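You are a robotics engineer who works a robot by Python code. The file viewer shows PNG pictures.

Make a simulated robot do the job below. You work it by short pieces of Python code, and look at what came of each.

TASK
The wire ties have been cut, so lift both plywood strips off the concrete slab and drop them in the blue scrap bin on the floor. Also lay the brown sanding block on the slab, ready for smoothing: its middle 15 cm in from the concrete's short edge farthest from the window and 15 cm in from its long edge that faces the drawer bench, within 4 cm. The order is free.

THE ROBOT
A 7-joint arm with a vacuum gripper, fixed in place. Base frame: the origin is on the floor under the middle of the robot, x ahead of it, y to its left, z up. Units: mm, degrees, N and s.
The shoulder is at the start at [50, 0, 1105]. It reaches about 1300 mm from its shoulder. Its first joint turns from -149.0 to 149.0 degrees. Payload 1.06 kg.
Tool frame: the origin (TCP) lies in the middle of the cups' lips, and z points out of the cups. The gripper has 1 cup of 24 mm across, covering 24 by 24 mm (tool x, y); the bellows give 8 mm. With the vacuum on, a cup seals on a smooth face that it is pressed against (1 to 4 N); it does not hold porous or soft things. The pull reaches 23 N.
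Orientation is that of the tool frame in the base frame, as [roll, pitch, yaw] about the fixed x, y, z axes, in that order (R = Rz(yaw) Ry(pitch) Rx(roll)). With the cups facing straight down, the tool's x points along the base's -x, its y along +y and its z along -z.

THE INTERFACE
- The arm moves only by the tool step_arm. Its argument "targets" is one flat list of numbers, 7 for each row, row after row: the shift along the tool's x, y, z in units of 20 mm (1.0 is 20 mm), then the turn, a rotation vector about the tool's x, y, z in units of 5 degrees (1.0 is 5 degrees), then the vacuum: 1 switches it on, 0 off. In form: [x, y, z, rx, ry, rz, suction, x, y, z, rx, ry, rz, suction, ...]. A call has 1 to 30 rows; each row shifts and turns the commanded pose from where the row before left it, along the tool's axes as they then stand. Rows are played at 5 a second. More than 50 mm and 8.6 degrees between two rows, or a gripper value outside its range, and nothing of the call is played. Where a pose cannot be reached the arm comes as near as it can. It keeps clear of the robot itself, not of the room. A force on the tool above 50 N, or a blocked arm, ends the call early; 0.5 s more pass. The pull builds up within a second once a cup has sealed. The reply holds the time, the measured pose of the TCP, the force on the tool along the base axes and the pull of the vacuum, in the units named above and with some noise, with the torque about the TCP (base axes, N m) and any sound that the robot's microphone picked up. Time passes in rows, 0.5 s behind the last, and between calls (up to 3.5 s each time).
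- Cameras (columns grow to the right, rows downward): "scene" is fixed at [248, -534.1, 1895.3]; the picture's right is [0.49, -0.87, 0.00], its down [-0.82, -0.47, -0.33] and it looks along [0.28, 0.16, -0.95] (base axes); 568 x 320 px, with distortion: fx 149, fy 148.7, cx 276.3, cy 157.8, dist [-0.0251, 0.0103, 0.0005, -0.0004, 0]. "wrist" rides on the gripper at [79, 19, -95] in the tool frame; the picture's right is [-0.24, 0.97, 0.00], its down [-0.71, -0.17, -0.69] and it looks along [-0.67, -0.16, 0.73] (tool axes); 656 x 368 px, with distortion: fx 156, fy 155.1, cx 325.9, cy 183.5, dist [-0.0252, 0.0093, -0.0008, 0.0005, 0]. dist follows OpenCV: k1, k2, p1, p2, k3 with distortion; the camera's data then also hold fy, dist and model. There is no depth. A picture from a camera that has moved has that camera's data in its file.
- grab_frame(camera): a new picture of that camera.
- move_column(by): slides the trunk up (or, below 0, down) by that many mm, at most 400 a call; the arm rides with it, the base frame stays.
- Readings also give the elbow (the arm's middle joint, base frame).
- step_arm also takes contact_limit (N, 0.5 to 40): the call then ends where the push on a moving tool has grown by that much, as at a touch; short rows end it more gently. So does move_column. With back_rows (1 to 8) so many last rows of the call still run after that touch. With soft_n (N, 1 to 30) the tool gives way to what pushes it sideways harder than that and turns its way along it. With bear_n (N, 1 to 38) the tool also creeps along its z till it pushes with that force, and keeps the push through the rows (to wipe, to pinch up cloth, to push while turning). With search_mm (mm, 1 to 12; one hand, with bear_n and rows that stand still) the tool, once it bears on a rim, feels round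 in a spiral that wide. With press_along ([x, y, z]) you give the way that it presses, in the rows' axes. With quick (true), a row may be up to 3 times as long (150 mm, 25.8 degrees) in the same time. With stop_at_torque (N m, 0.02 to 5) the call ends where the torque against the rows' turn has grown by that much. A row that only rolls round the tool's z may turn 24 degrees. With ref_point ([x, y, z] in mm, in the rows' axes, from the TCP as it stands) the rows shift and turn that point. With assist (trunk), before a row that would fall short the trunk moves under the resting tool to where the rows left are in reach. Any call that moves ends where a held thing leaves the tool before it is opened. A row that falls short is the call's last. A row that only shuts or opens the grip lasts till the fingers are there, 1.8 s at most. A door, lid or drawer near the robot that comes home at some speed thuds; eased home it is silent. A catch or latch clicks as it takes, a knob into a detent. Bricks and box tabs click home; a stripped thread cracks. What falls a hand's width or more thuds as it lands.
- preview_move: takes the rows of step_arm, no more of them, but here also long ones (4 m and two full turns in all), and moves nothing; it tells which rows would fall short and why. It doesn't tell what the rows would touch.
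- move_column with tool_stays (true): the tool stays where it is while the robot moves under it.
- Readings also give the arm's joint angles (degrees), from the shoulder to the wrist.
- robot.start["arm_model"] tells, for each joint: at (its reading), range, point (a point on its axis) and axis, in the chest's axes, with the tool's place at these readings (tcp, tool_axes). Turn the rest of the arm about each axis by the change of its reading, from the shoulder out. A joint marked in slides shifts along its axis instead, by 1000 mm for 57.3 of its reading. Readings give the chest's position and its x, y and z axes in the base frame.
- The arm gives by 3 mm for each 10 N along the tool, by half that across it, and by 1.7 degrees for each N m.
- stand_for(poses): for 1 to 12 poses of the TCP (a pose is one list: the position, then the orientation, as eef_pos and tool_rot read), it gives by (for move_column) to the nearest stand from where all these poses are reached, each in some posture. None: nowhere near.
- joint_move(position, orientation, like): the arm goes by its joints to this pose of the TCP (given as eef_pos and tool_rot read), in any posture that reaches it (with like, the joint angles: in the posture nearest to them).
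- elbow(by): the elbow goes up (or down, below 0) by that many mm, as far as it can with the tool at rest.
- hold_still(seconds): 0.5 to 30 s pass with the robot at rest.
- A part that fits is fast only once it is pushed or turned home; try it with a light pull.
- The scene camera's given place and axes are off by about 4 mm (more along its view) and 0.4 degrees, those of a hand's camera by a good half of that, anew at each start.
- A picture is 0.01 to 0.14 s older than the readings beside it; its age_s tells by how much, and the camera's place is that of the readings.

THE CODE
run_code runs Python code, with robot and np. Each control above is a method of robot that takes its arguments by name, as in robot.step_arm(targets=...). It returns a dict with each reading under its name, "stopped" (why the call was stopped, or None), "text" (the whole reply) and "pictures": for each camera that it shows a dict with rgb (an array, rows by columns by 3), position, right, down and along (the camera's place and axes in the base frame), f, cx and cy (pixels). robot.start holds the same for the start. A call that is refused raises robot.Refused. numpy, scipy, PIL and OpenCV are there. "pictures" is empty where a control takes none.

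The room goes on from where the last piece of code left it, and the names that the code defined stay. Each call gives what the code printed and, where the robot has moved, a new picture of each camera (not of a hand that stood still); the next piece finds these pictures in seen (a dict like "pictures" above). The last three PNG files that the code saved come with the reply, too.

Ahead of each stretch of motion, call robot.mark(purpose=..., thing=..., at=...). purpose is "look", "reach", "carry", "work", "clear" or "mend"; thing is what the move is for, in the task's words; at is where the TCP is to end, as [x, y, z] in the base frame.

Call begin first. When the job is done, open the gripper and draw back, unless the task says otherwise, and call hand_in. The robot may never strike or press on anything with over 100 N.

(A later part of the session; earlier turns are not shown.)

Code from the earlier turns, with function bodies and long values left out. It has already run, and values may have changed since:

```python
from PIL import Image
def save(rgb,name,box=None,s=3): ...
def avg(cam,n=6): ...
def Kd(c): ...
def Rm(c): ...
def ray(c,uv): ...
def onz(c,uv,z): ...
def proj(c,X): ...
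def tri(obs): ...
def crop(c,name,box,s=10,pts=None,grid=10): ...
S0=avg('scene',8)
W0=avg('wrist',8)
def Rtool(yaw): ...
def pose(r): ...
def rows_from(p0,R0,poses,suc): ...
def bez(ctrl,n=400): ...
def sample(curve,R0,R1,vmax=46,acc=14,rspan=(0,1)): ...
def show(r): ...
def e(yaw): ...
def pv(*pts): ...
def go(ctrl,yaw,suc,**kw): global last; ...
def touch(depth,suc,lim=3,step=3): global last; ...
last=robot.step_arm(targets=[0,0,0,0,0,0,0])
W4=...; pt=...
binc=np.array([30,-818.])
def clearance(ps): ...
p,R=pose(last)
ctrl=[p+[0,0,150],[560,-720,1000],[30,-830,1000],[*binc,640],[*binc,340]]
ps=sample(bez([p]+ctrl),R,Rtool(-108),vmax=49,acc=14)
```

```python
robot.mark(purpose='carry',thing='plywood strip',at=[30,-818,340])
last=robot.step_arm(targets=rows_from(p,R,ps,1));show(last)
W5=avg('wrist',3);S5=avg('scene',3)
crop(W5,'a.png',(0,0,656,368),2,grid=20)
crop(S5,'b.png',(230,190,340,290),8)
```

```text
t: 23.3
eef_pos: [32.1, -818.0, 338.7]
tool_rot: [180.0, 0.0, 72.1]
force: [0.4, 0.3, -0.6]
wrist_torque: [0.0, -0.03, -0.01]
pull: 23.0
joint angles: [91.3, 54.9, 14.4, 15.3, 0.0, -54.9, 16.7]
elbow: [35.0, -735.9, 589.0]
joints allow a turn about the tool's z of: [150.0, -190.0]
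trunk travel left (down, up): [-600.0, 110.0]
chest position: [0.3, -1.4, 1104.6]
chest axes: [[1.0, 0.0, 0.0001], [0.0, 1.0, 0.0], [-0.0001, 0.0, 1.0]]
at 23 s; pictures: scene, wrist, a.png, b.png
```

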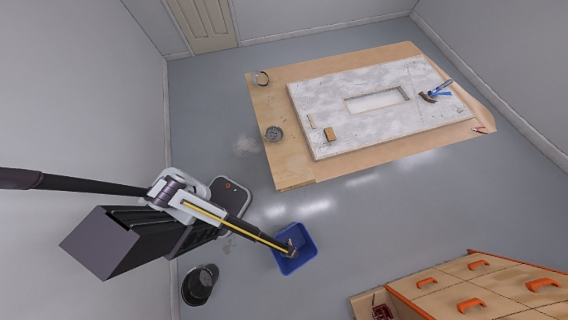

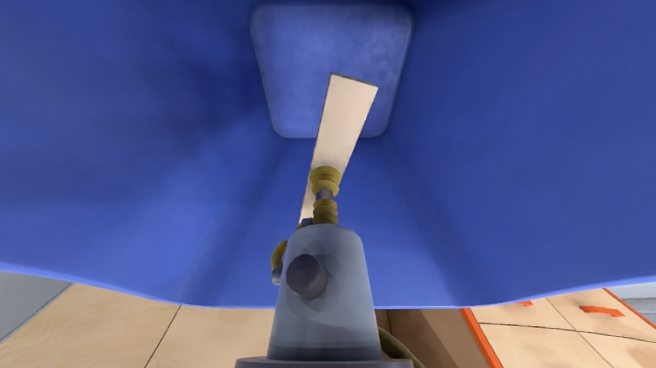

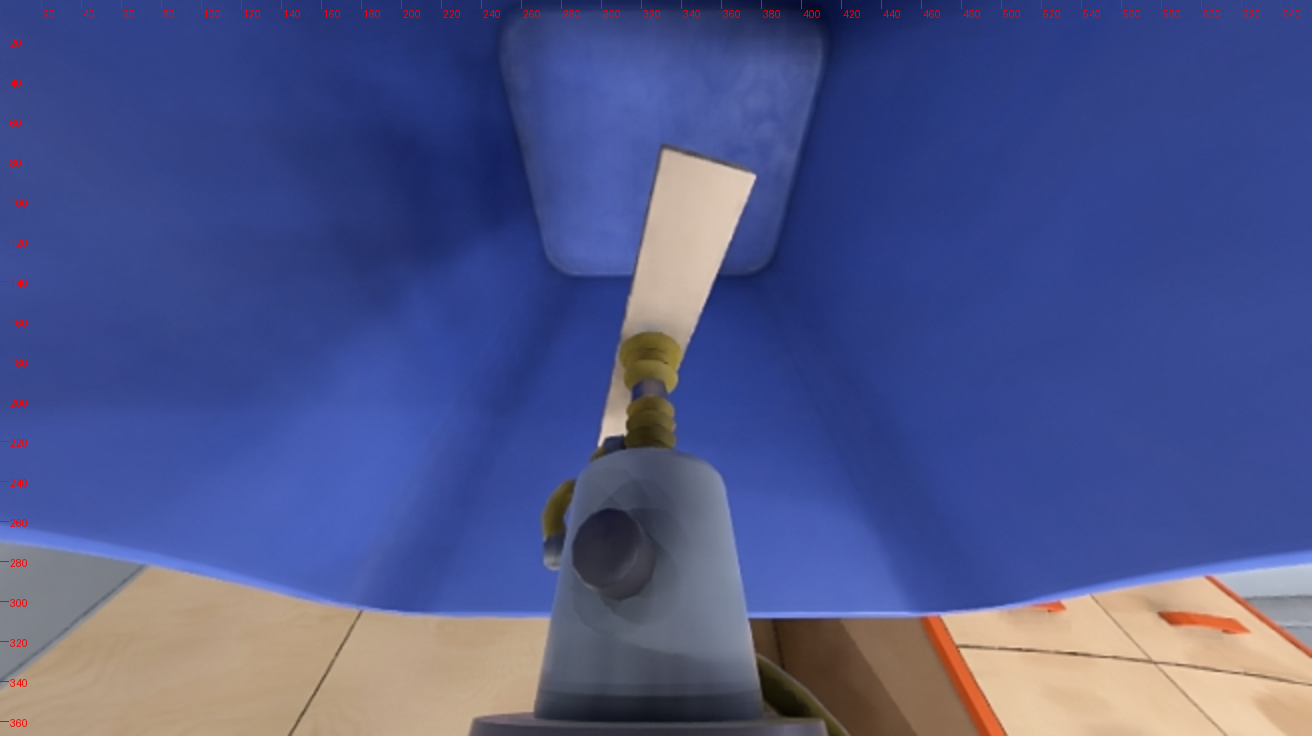

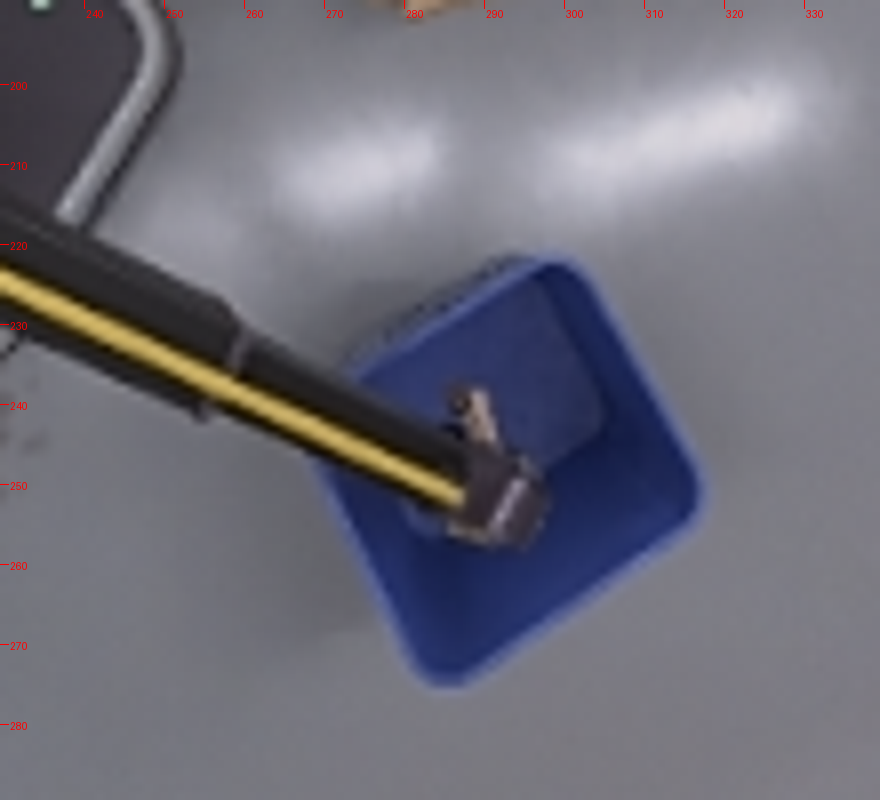

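```python
robot.mark(purpose='clear',thing='plywood strip',at=[32,-818,339])
last=robot.step_arm(targets=[0,0,0,0,0,0,0]);show(last)
B=np.array([onz(W0,q,866.5) for q in [(166.5,198.5),(168,203.5),(217,216.5),(217.5,212.5)]]);print(B,B.mean(0))
A=np.array([onz(W0,q,866.5) for q in [(62.5,169.5),(67.5,176),(140.5,195),(139,189.5)]]);print(A,A.mean(0))
print('scene B',np.mean([onz(S0,q,866.5) for q in [(312.3,127.8),(315,126.8),(306.5,113.7),(309,113)]],0),'scene A',np.mean([onz(S0,q,866.5) for q in [(321.3,150.6),(324.3,149.7),(315.3,134.5),(318.3,133.5)]],0))
crop(S5,'b.png',(290,100,350,170),14)
```

```text
t: 24.2
eef_pos: [32.9, -817.2, 338.1]
tool_rot: [180.0, 0.0, 72.1]
force: [-0.3, 0.2, 0.4]
mean force: [-0.02, 0.0, -0.14]
wrist_torque: [0.01, -0.01, -0.01]
pull: 0.0
joint angles: [91.3, 55.0, 14.4, 15.3, 0.0, -54.9, 16.7]
elbow: [36.2, -738.2, 588.5]
joints allow a turn about the tool's z of: [150.0, -190.0]
trunk travel left (down, up): [-600.0, 110.0]
chest position: [0.4, -1.5, 1104.6]
chest axes: [[1.0, 0.0, 0.0], [0.0, 1.0, 0.0001], [0.0, -0.0001, 1.0]]
heard: thud
[[ 917.9 -494.   866.5]
 [ 937.5 -511.   866.5]
 [1030.1 -412.3  866.5]
 [1011.4 -394.9  866.5]] [ 974.2 -453.1  866.5]
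[[ 775.6 -630.5  866.5]
 [ 792.4 -648.   866.5]
 [ 888.3 -552.7  866.5]
 [ 869.9 -533.1  866.5]] [ 831.6 -591.1  866.5]
scene B [ 971.5 -440.6  866.5] scene A [ 831.3 -582.9  866.5]
at 24 s; pictures: scene, wrist, b.png
```

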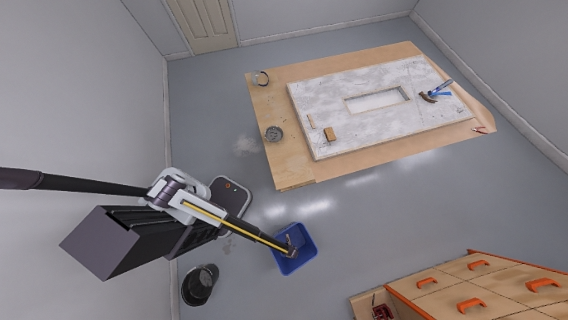

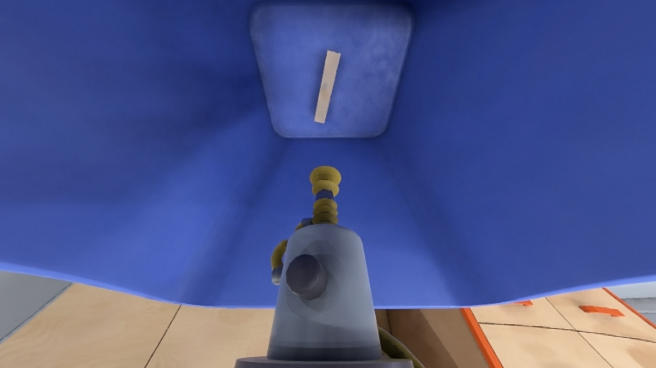

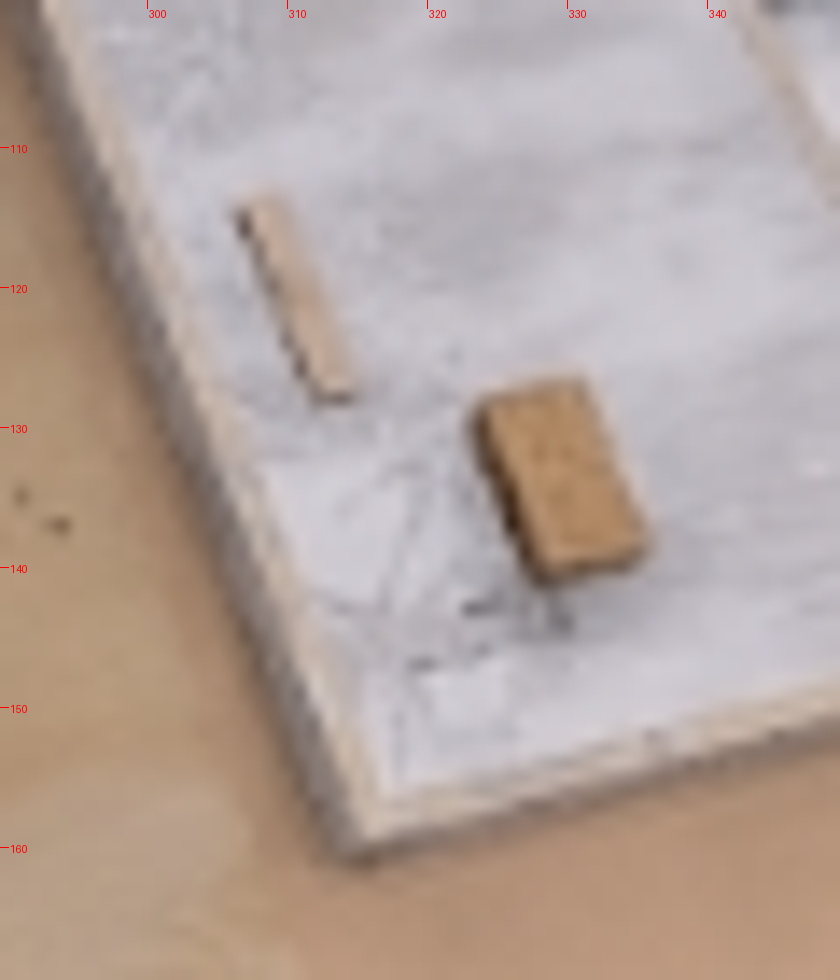

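```python
p,R=pose(last)
sb=np.array([974,-451.])
ctrl=[p+[0,0,330],[200,-790,1010],[640,-630,1010],[965,-456,1000],[*sb,888]]
ps=sample(bez([p]+ctrl),R,Rtool(-108),vmax=49.5,acc=17);print(len(ps));clearance(ps)
print(robot.preview_move(targets=rows_from(p,R,ps[:30],0))['text'])
```

```text
31
[  33. -817.  350.] tcp 482 arm 323 to bin axis 3
[  34. -817.  379.] tcp 481 arm 322 to bin axis 4
[  38. -816.  424.] tcp 478 arm 320 to bin axis 8
[  45. -815.  473.] tcp 472 arm 316 to bin axis 15
[  55. -812.  521.] tcp 462 arm 311 to bin axis 26
[  69. -809.  568.] tcp 450 arm 305 to bin axis 40
[  87. -804.  614.] tcp 434 arm 299 to bin axis 59
[ 109. -798.  657.] tcp 415 arm 292 to bin axis 81
[ 134. -791.  699.] tcp 392 arm 285 to bin axis 107
[ 162. -783.  738.] tcp 365 arm 278 to bin axis 137
[ 194. -773.  774.] tcp 335 arm 271 to bin axis 171
[ 229. -761.  807.] tcp 303 arm 265 to bin axis 207
[ 266. -749.  837.] tcp 268 arm 260 to bin axis 246
[ 306. -735.  863.] tcp 230 arm 257 to bin axis 288
[ 346. -721.  887.] tcp 193 arm 256 to bin axis 331
[ 389. -705.  907.] tcp 158 arm 257 to bin axis 376
[ 432. -689.  924.] tcp 127 arm 261 to bin axis 422
[ 476. -672.  938.] tcp 104 arm 267 to bin axis 469
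[ 520. -655.  950.] tcp 96 arm 274 to bin axis 517
[ 565. -637.  960.] tcp 103 arm 280 to bin axis 565
[ 610. -618.  967.] tcp 110 arm 284 to bin axis 614
[ 655. -599.  972.] tcp 115 arm 286 to bin axis 662
[ 700. -580.  974.] tcp 117 arm 287 to bin axis 711
[ 746. -560.  974.] tcp 117 arm 286 to bin axis 761
[ 790. -540.  972.] tcp 115 arm 284 to bin axis 810
[ 835. -519.  967.] tcp 110 arm 281 to bin axis 858
[ 879. -499.  958.] tcp 101 arm 275 to bin axis 907
[ 921. -478.  944.] tcp 87 arm 267 to bin axis 954
[ 956. -460.  922.] tcp 65 arm 254 to bin axis 993
[ 972. -452.  899.] tcp 42 arm 235 to bin axis 1010
[ 974. -451.  888.] tcp 31 arm 224 to bin axis 1013
every row is in reach
at 24 s; pictures: scene, wrist
```

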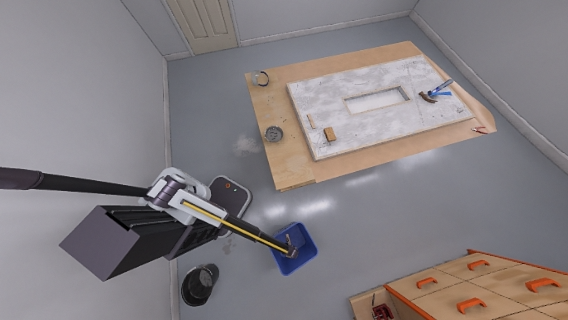

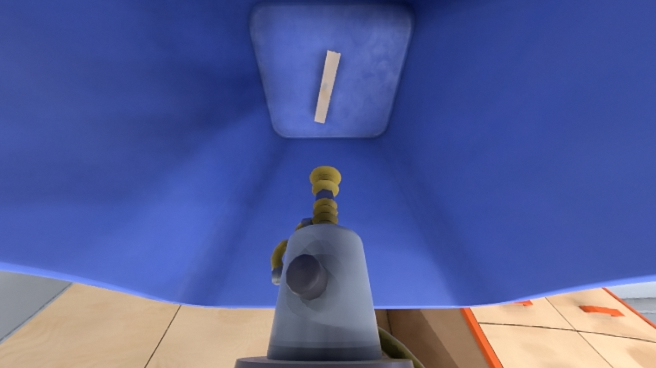

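```python
ctrl[-1]=[*sb,890]
ps=sample(bez([p]+ctrl),R,Rtool(-108),vmax=49.7,acc=20);print(len(ps))
assert len(ps)<=30
robot.mark(purpose='reach',thing='second plywood strip',at=[974,-451,866])
last=robot.step_arm(targets=rows_from(p,R,ps,0));show(last)
W6=avg('wrist',4);W6b=robot.grab_frame(camera='wrist');print(W6b['text'])
pt=pose(last)[0]
crop(W6,'a.png',(230,40,420,230),7,pts=proj(W6,[pt,[pt[0],pt[1],866.5]]))
```

```text
31
Traceback (most recent call last):
  File "code20", line 4, in <module>
    assert len(ps)<=30
           ^^^^^^^^^^^
AssertionError
at 24 s; pictures: none, as the robot has not moved
```

```python
ctrl=[p+[0,0,260],[230,-770,1010],[640,-620,1000],[965,-456,990],[*sb,890]]
ps=sample(bez([p]+ctrl),R,Rtool(-108),vmax=49.7,acc=20);print(len(ps));clearance(ps[:22:2])
assert len(ps)<=30
robot.mark(purpose='reach',thing='second plywood strip',at=[974,-451,866])
last=robot.step_arm(targets=rows_from(p,R,ps,0));show(last)
W6=avg('wrist',4);W6b=robot.grab_frame(camera='wrist');print(W6b['text'])
pt=pose(last)[0]
crop(W6,'a.png',(230,40,420,230),7,pts=proj(W6,[pt,[pt[0],pt[1],866.5]]))
```

```text
30
[  33. -817.  352.] tcp 481 arm 323 to bin axis 3
[  42. -815.  434.] tcp 473 arm 317 to bin axis 13
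[  69. -808.  528.] tcp 449 arm 303 to bin axis 40
[ 109. -796.  617.] tcp 413 arm 285 to bin axis 82
[ 161. -779.  698.] tcp 363 arm 266 to bin axis 137
[ 225. -758.  769.] tcp 303 arm 250 to bin axis 204
[ 298. -732.  830.] tcp 233 arm 240 to bin axis 282
[ 378. -703.  879.] tcp 158 arm 240 to bin axis 367
[ 463. -671.  916.] tcp 94 arm 252 to bin axis 457
[ 551. -637.  943.] tcp 86 arm 269 to bin axis 552
[ 641. -601.  959.] tcp 102 arm 279 to bin axis 648
t: 30.6
eef_pos: [970.8, -450.9, 891.3]
tool_rot: [180.0, 0.0, 72.1]
force: [-0.2, 0.7, -0.4]
wrist_torque: [-0.01, -0.01, -0.02]
pull: 0.0
joint angles: [26.1, 88.9, 15.3, 15.9, 0.0, -88.9, 81.9]
elbow: [880.7, -405.3, 1087.7]
joints allow a turn about the tool's z of: [90.0, -250.0]
trunk travel left (down, up): [-600.0, 110.0]
chest position: [0.4, -1.4, 1104.6]
chest axes: [[1.0, 0.0, 0.0], [0.0, 1.0, 0.0], [0.0, 0.0, 1.0]]
taken
at 31 s; pictures: scene, wrist, a.png
```

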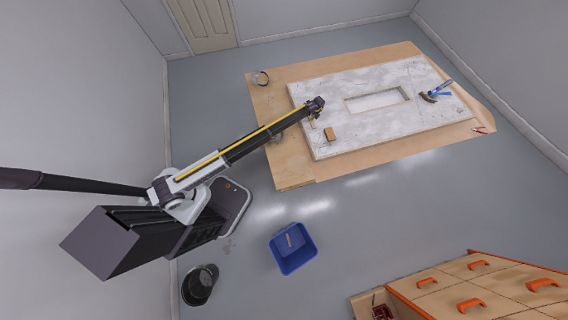

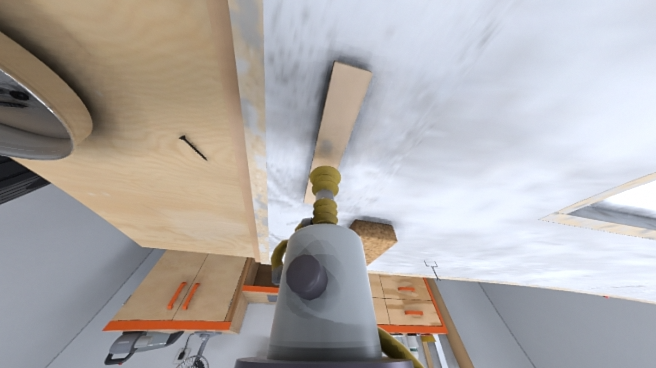

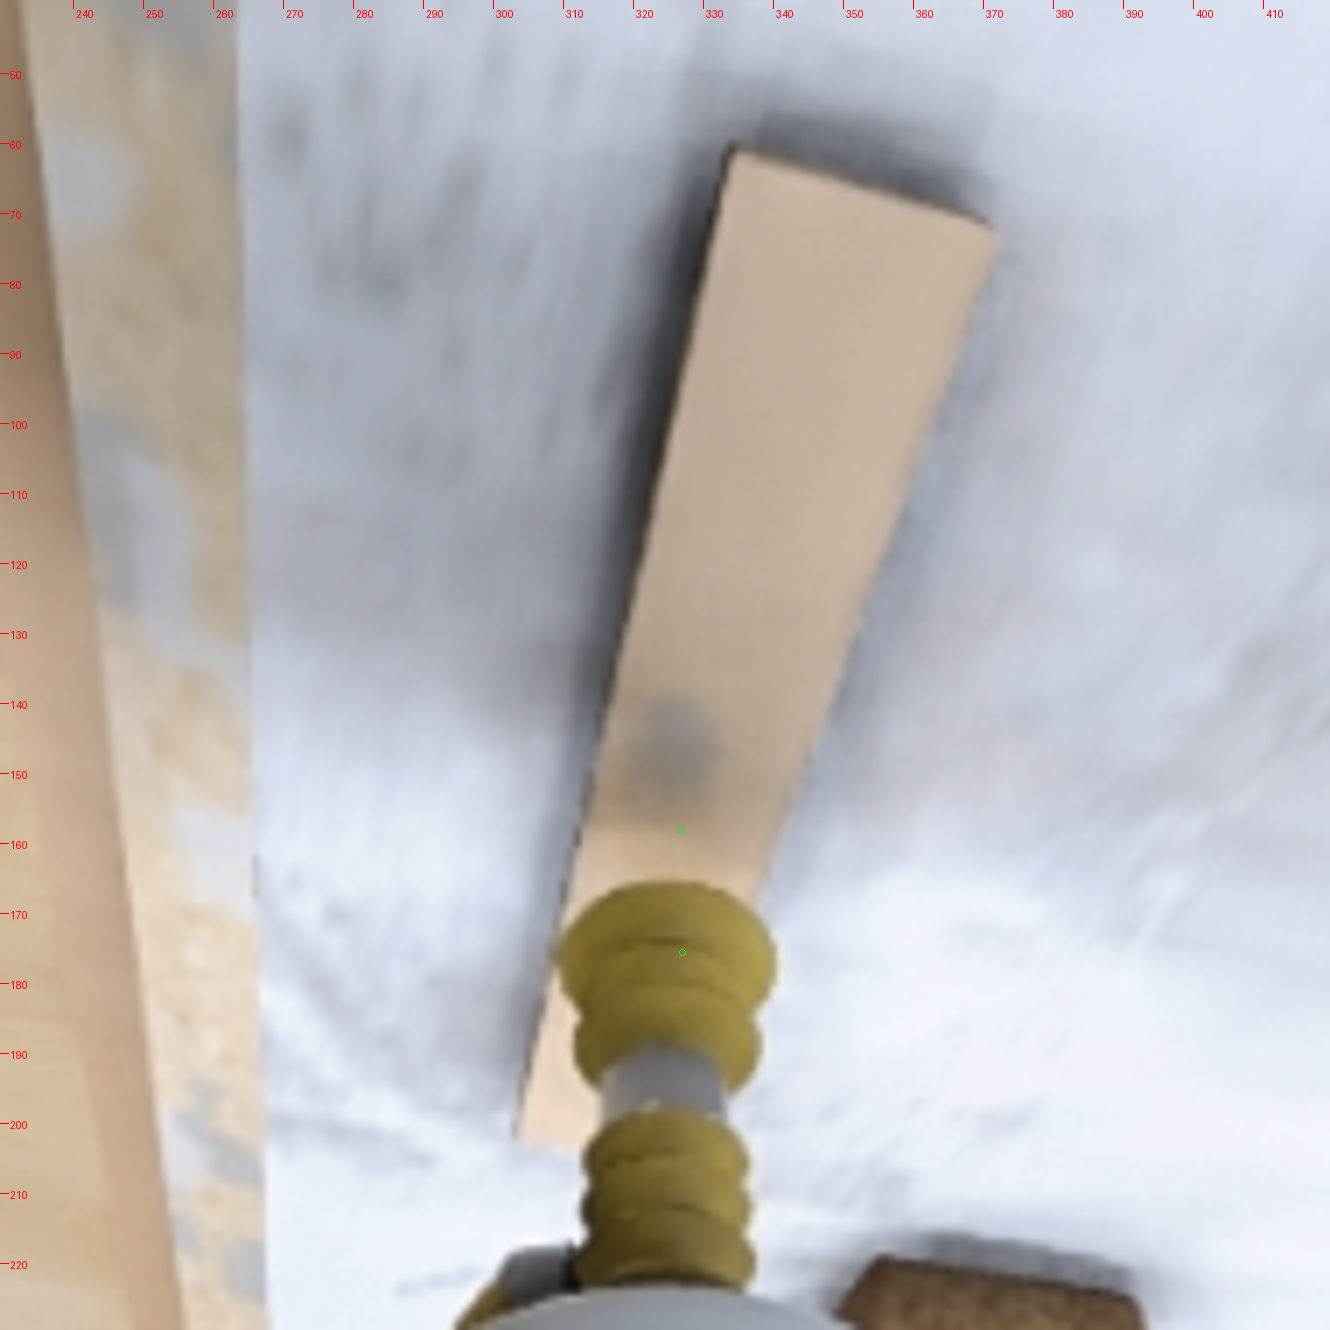

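```python
p,R=pose(last)
d=np.array([0.9,-0.6,0])
zs=[4,9,14,18,21,24,27,30,33]
ps=[(p+d*min(1,(i+1)/2)-np.array([0,0,z]),R) for i,z in enumerate(zs)]
last=robot.step_arm(targets=rows_from(p,R,ps,1),contact_limit=2.5);show(last)
```

```text
t: 32.9
eef_pos: [972.0, -452.3, 864.9]
tool_rot: [180.0, 0.0, 72.0]
force: [-0.1, -0.2, 0.8]
wrist_torque: [-0.02, 0.02, -0.01]
pull: 22.8
joint angles: [26.1, 87.4, 15.4, 16.0, 0.0, -87.4, 81.9]
elbow: [881.7, -407.3, 1063.4]
joints allow a turn about the tool's z of: [90.0, -250.0]
trunk travel left (down, up): [-600.0, 110.0]
chest position: [0.3, -1.4, 1104.6]
chest axes: [[1.0, 0.0, 0.0001], [0.0, 1.0, -0.0001], [-0.0001, 0.0001, 1.0]]
stopped in row 9: the force on the tool changed by as much as was asked; the commanded pose now lies on the row's line, as far along as the tool got
at 33 s; pictures: scene, wrist
```

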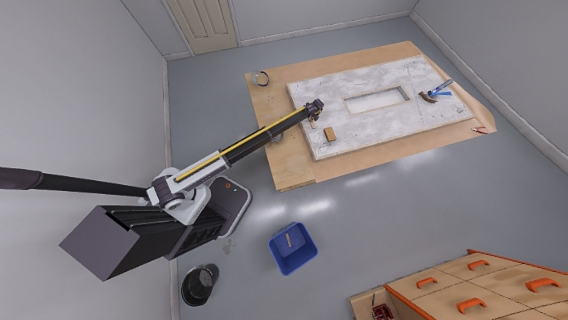

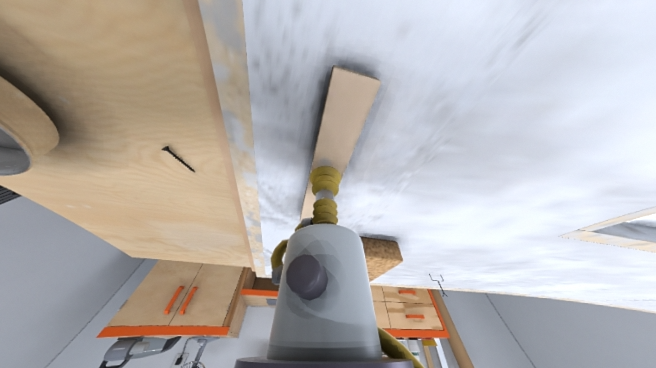

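```python
p,R=pose(last)
dst=np.array([60,-836.])
ctrl=[p+[0,0,150],[660,-610,1000],[230,-790,1000],[*dst,610],[*dst,355]]
ps=sample(bez([p]+ctrl),R,Rtool(-108),vmax=49.7,acc=17);print(len(ps));clearance(ps)
assert len(ps)<=30
pr=robot.preview_move(targets=rows_from(p,R,ps,1))['text'];print(pr)
assert pr.startswith('every row')
robot.mark(purpose='carry',thing='second plywood strip',at=[60,-836,355])
last=robot.step_arm(targets=rows_from(p,R,ps,1));show(last)
```

```text
30
[ 971. -453.  877.] tcp 20 arm 213 to bin axis 1010
[ 962. -457.  903.] tcp 46 arm 239 to bin axis 999
[ 931. -472.  933.] tcp 76 arm 260 to bin axis 965
[ 890. -492.  952.] tcp 95 arm 271 to bin axis 919
[ 846. -513.  963.] tcp 106 arm 278 to bin axis 871
[ 801. -534.  968.] tcp 111 arm 282 to bin axis 822
[ 756. -554.  970.] tcp 113 arm 283 to bin axis 773
[ 711. -575.  969.] tcp 112 arm 283 to bin axis 723
[ 666. -595.  965.] tcp 108 arm 281 to bin axis 674
[ 621. -615.  958.] tcp 101 arm 278 to bin axis 625
[ 576. -634.  949.] tcp 92 arm 273 to bin axis 576
[ 532. -654.  937.] tcp 81 arm 265 to bin axis 528
[ 488. -672.  923.] tcp 87 arm 256 to bin axis 481
[ 445. -690.  906.] tcp 111 arm 247 to bin axis 434
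[ 403. -708.  887.] tcp 145 arm 241 to bin axis 389
[ 362. -724.  864.] tcp 183 arm 238 to bin axis 345
[ 322. -740.  839.] tcp 222 arm 237 to bin axis 302
[ 284. -755.  811.] tcp 259 arm 240 to bin axis 262
[ 248. -769.  780.] tcp 295 arm 244 to bin axis 224
[ 215. -782.  746.] tcp 328 arm 251 to bin axis 188
[ 184. -794.  709.] tcp 358 arm 258 to bin axis 156
[ 156. -804.  669.] tcp 385 arm 267 to bin axis 126
[ 131. -813.  627.] tcp 409 arm 275 to bin axis 101
[ 109. -820.  583.] tcp 430 arm 283 to bin axis 79
[  91. -826.  537.] tcp 446 arm 291 to bin axis 62
[  77. -831.  490.] tcp 460 arm 298 to bin axis 49
[  67. -834.  441.] tcp 469 arm 303 to bin axis 40
[  62. -836.  396.] tcp 474 arm 306 to bin axis 36
[  60. -836.  367.] tcp 475 arm 307 to bin axis 35
[  60. -836.  355.] tcp 476 arm 307 to bin axis 35
every row is in reach
t: 39.3
eef_pos: [61.4, -835.7, 351.3]
tool_rot: [180.0, 0.0, 72.1]
force: [-1.1, -0.5, 0.1]
wrist_torque: [0.0, 0.03, 0.0]
pull: 22.5
joint angles: [89.2, 56.2, 14.8, 15.3, -0.1, -56.2, 18.8]
elbow: [61.0, -753.1, 600.2]
joints allow a turn about the tool's z of: [150.0, -190.0]
trunk travel left (down, up): [-600.0, 110.0]
chest position: [0.4, -1.4, 1104.6]
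chest axes: [[1.0, 0.0, 0.0], [0.0, 1.0, 0.0], [0.0, 0.0, 1.0]]
at 39 s; pictures: scene, wrist
```

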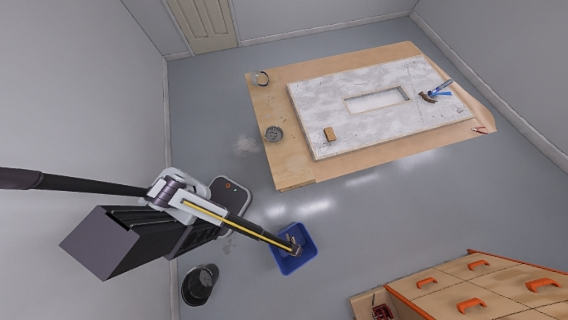

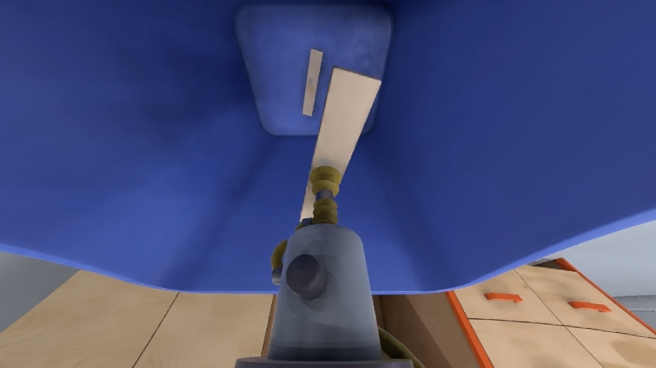

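```python
robot.mark(purpose='clear',thing='second plywood strip',at=[61,-830,620])
last=robot.step_arm(targets=[0,0,0,0,0,0,0]);print(last['pull'],last['text'].splitlines()[-1])
assert last['pull']<1.5
go([[61,-830,620]],-108,0)
S7=avg('scene',6)
crop(S7,'a.png',(240,60,370,195),9)
u=np.array([.698,-.716]);v=np.array([.703,.711])
# block top vs concrete corner, wrist view from beside the block and the final scene view
Cb=np.array([onz(W4,q,884) for q in [(522,40),(612,78),(444,206),(390,195)]]);cc=onz(W4,(263.5,212.5),856)
d=(Cb.mean(0)-cc)[:2];print('wrist',Cb.mean(0),cc,d@u,d@v)
Cs=np.array([onz(S7,q,884) for q in [(323.7,127.9),(330.9,126.2),(336.2,138.4),(328.5,140.4)]]);cs=onz(S7,(316.8,156.2),856)
d=(Cs.mean(0)-cs)[:2];print('scene',Cs.mean(0),cs,d@u,d@v)
df=np.abs(S7['rgb']-S0['rgb']).max(2);Image.fromarray(np.clip(df*4,0,255).astype(np.uint8)).resize((1136,640)).save('b.png')
```

```text
0.0 chest axes: [[1.0, 0.0, 0.0], [0.0, 1.0, 0.0001], [0.0, -0.0001, 1.0]]
t: 42.1
eef_pos: [61.1, -831.4, 621.3]
tool_rot: [180.0, 0.0, 72.1]
force: [0.3, 0.3, 0.4]
wrist_torque: [0.01, -0.01, -0.04]
pull: 0.1
joint angles: [89.3, 70.8, 11.3, 11.7, 0.0, -70.8, 18.7]
elbow: [59.3, -737.1, 847.7]
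joints allow a turn about the tool's z of: [150.0, -190.0]
trunk travel left (down, up): [-600.0, 110.0]
chest position: [0.4, -1.5, 1104.6]
chest axes: [[1.0, 0.0, 0.0], [0.0, 1.0, 0.0001], [0.0, -0.0001, 1.0]]
heard: thud
wrist [ 928.7 -626.2  884. ] [ 715.5 -622.6  856. ] 151.38628190007339 147.29507261981544
scene [ 927.7 -618.9  884. ] [ 719.3 -612.2  856. ] 150.27908750473958 141.7048885107288
at 42 s; pictures: scene, wrist, a.png, b.png
```

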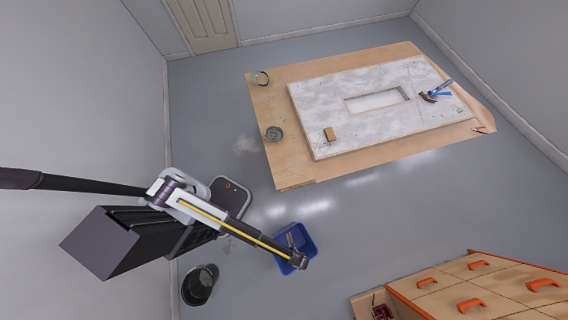

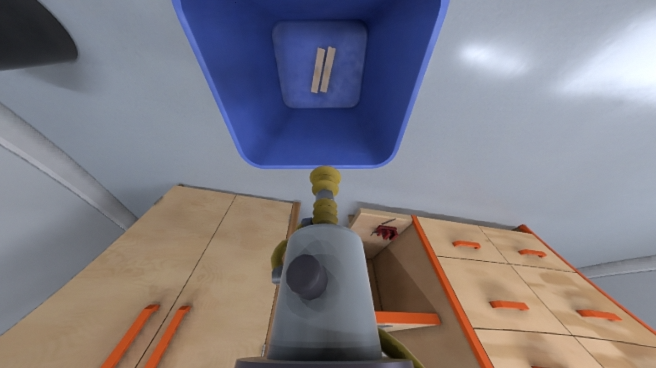

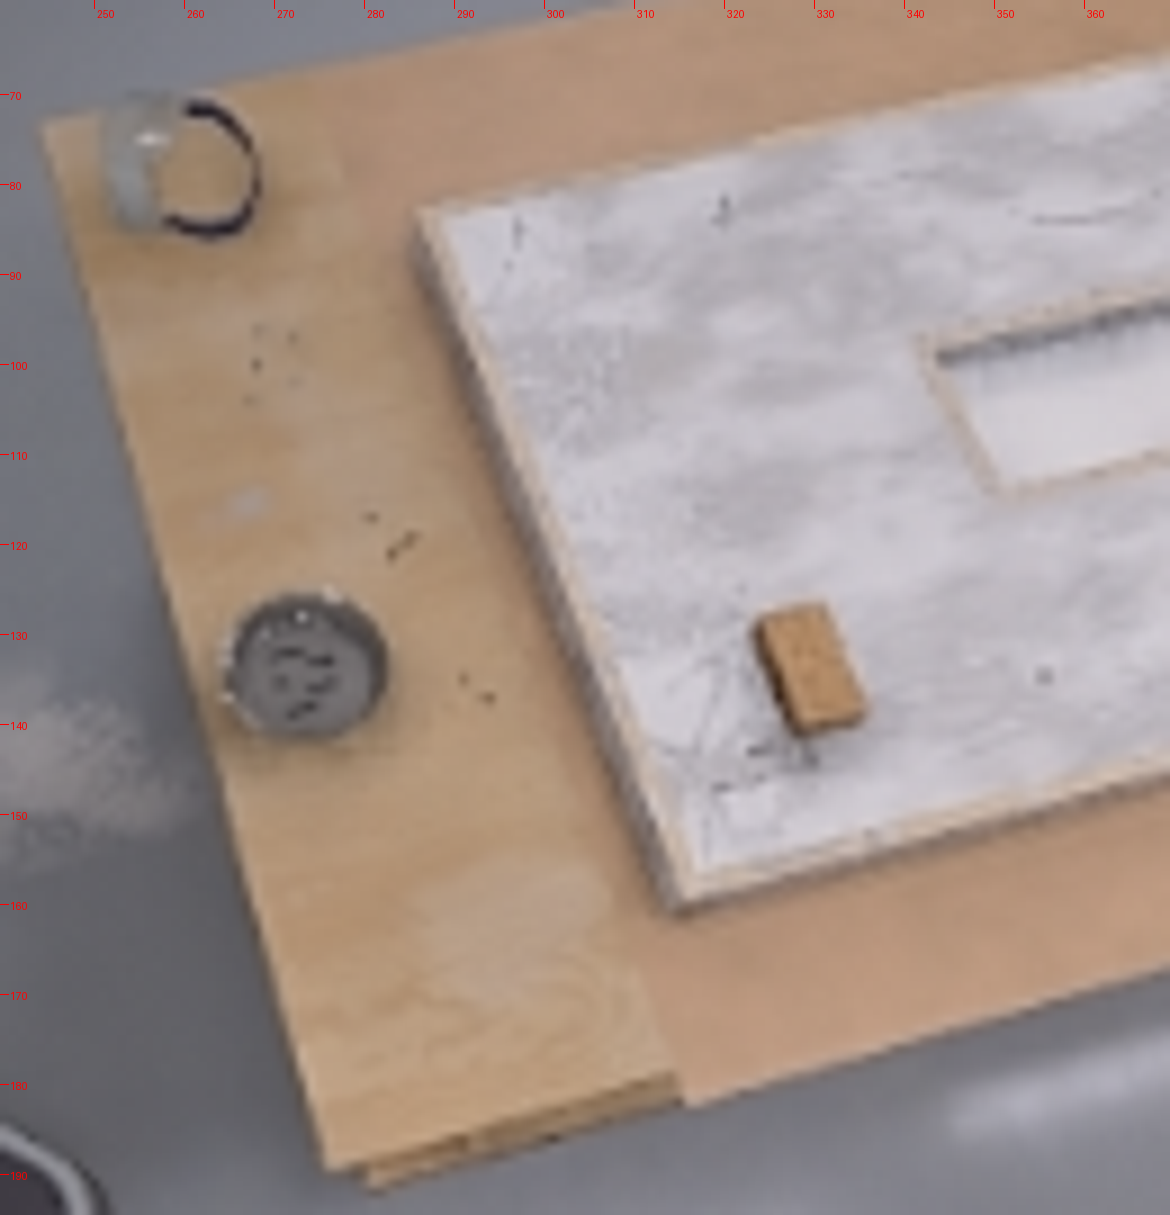

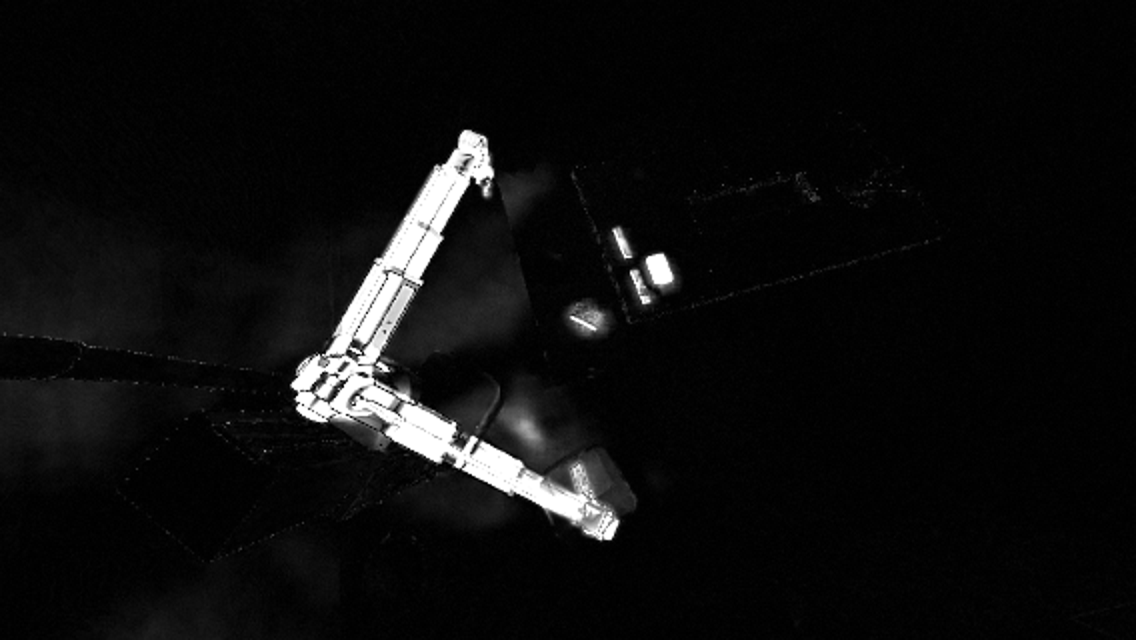

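Request:
hand_in()

```text
Handed in.
```

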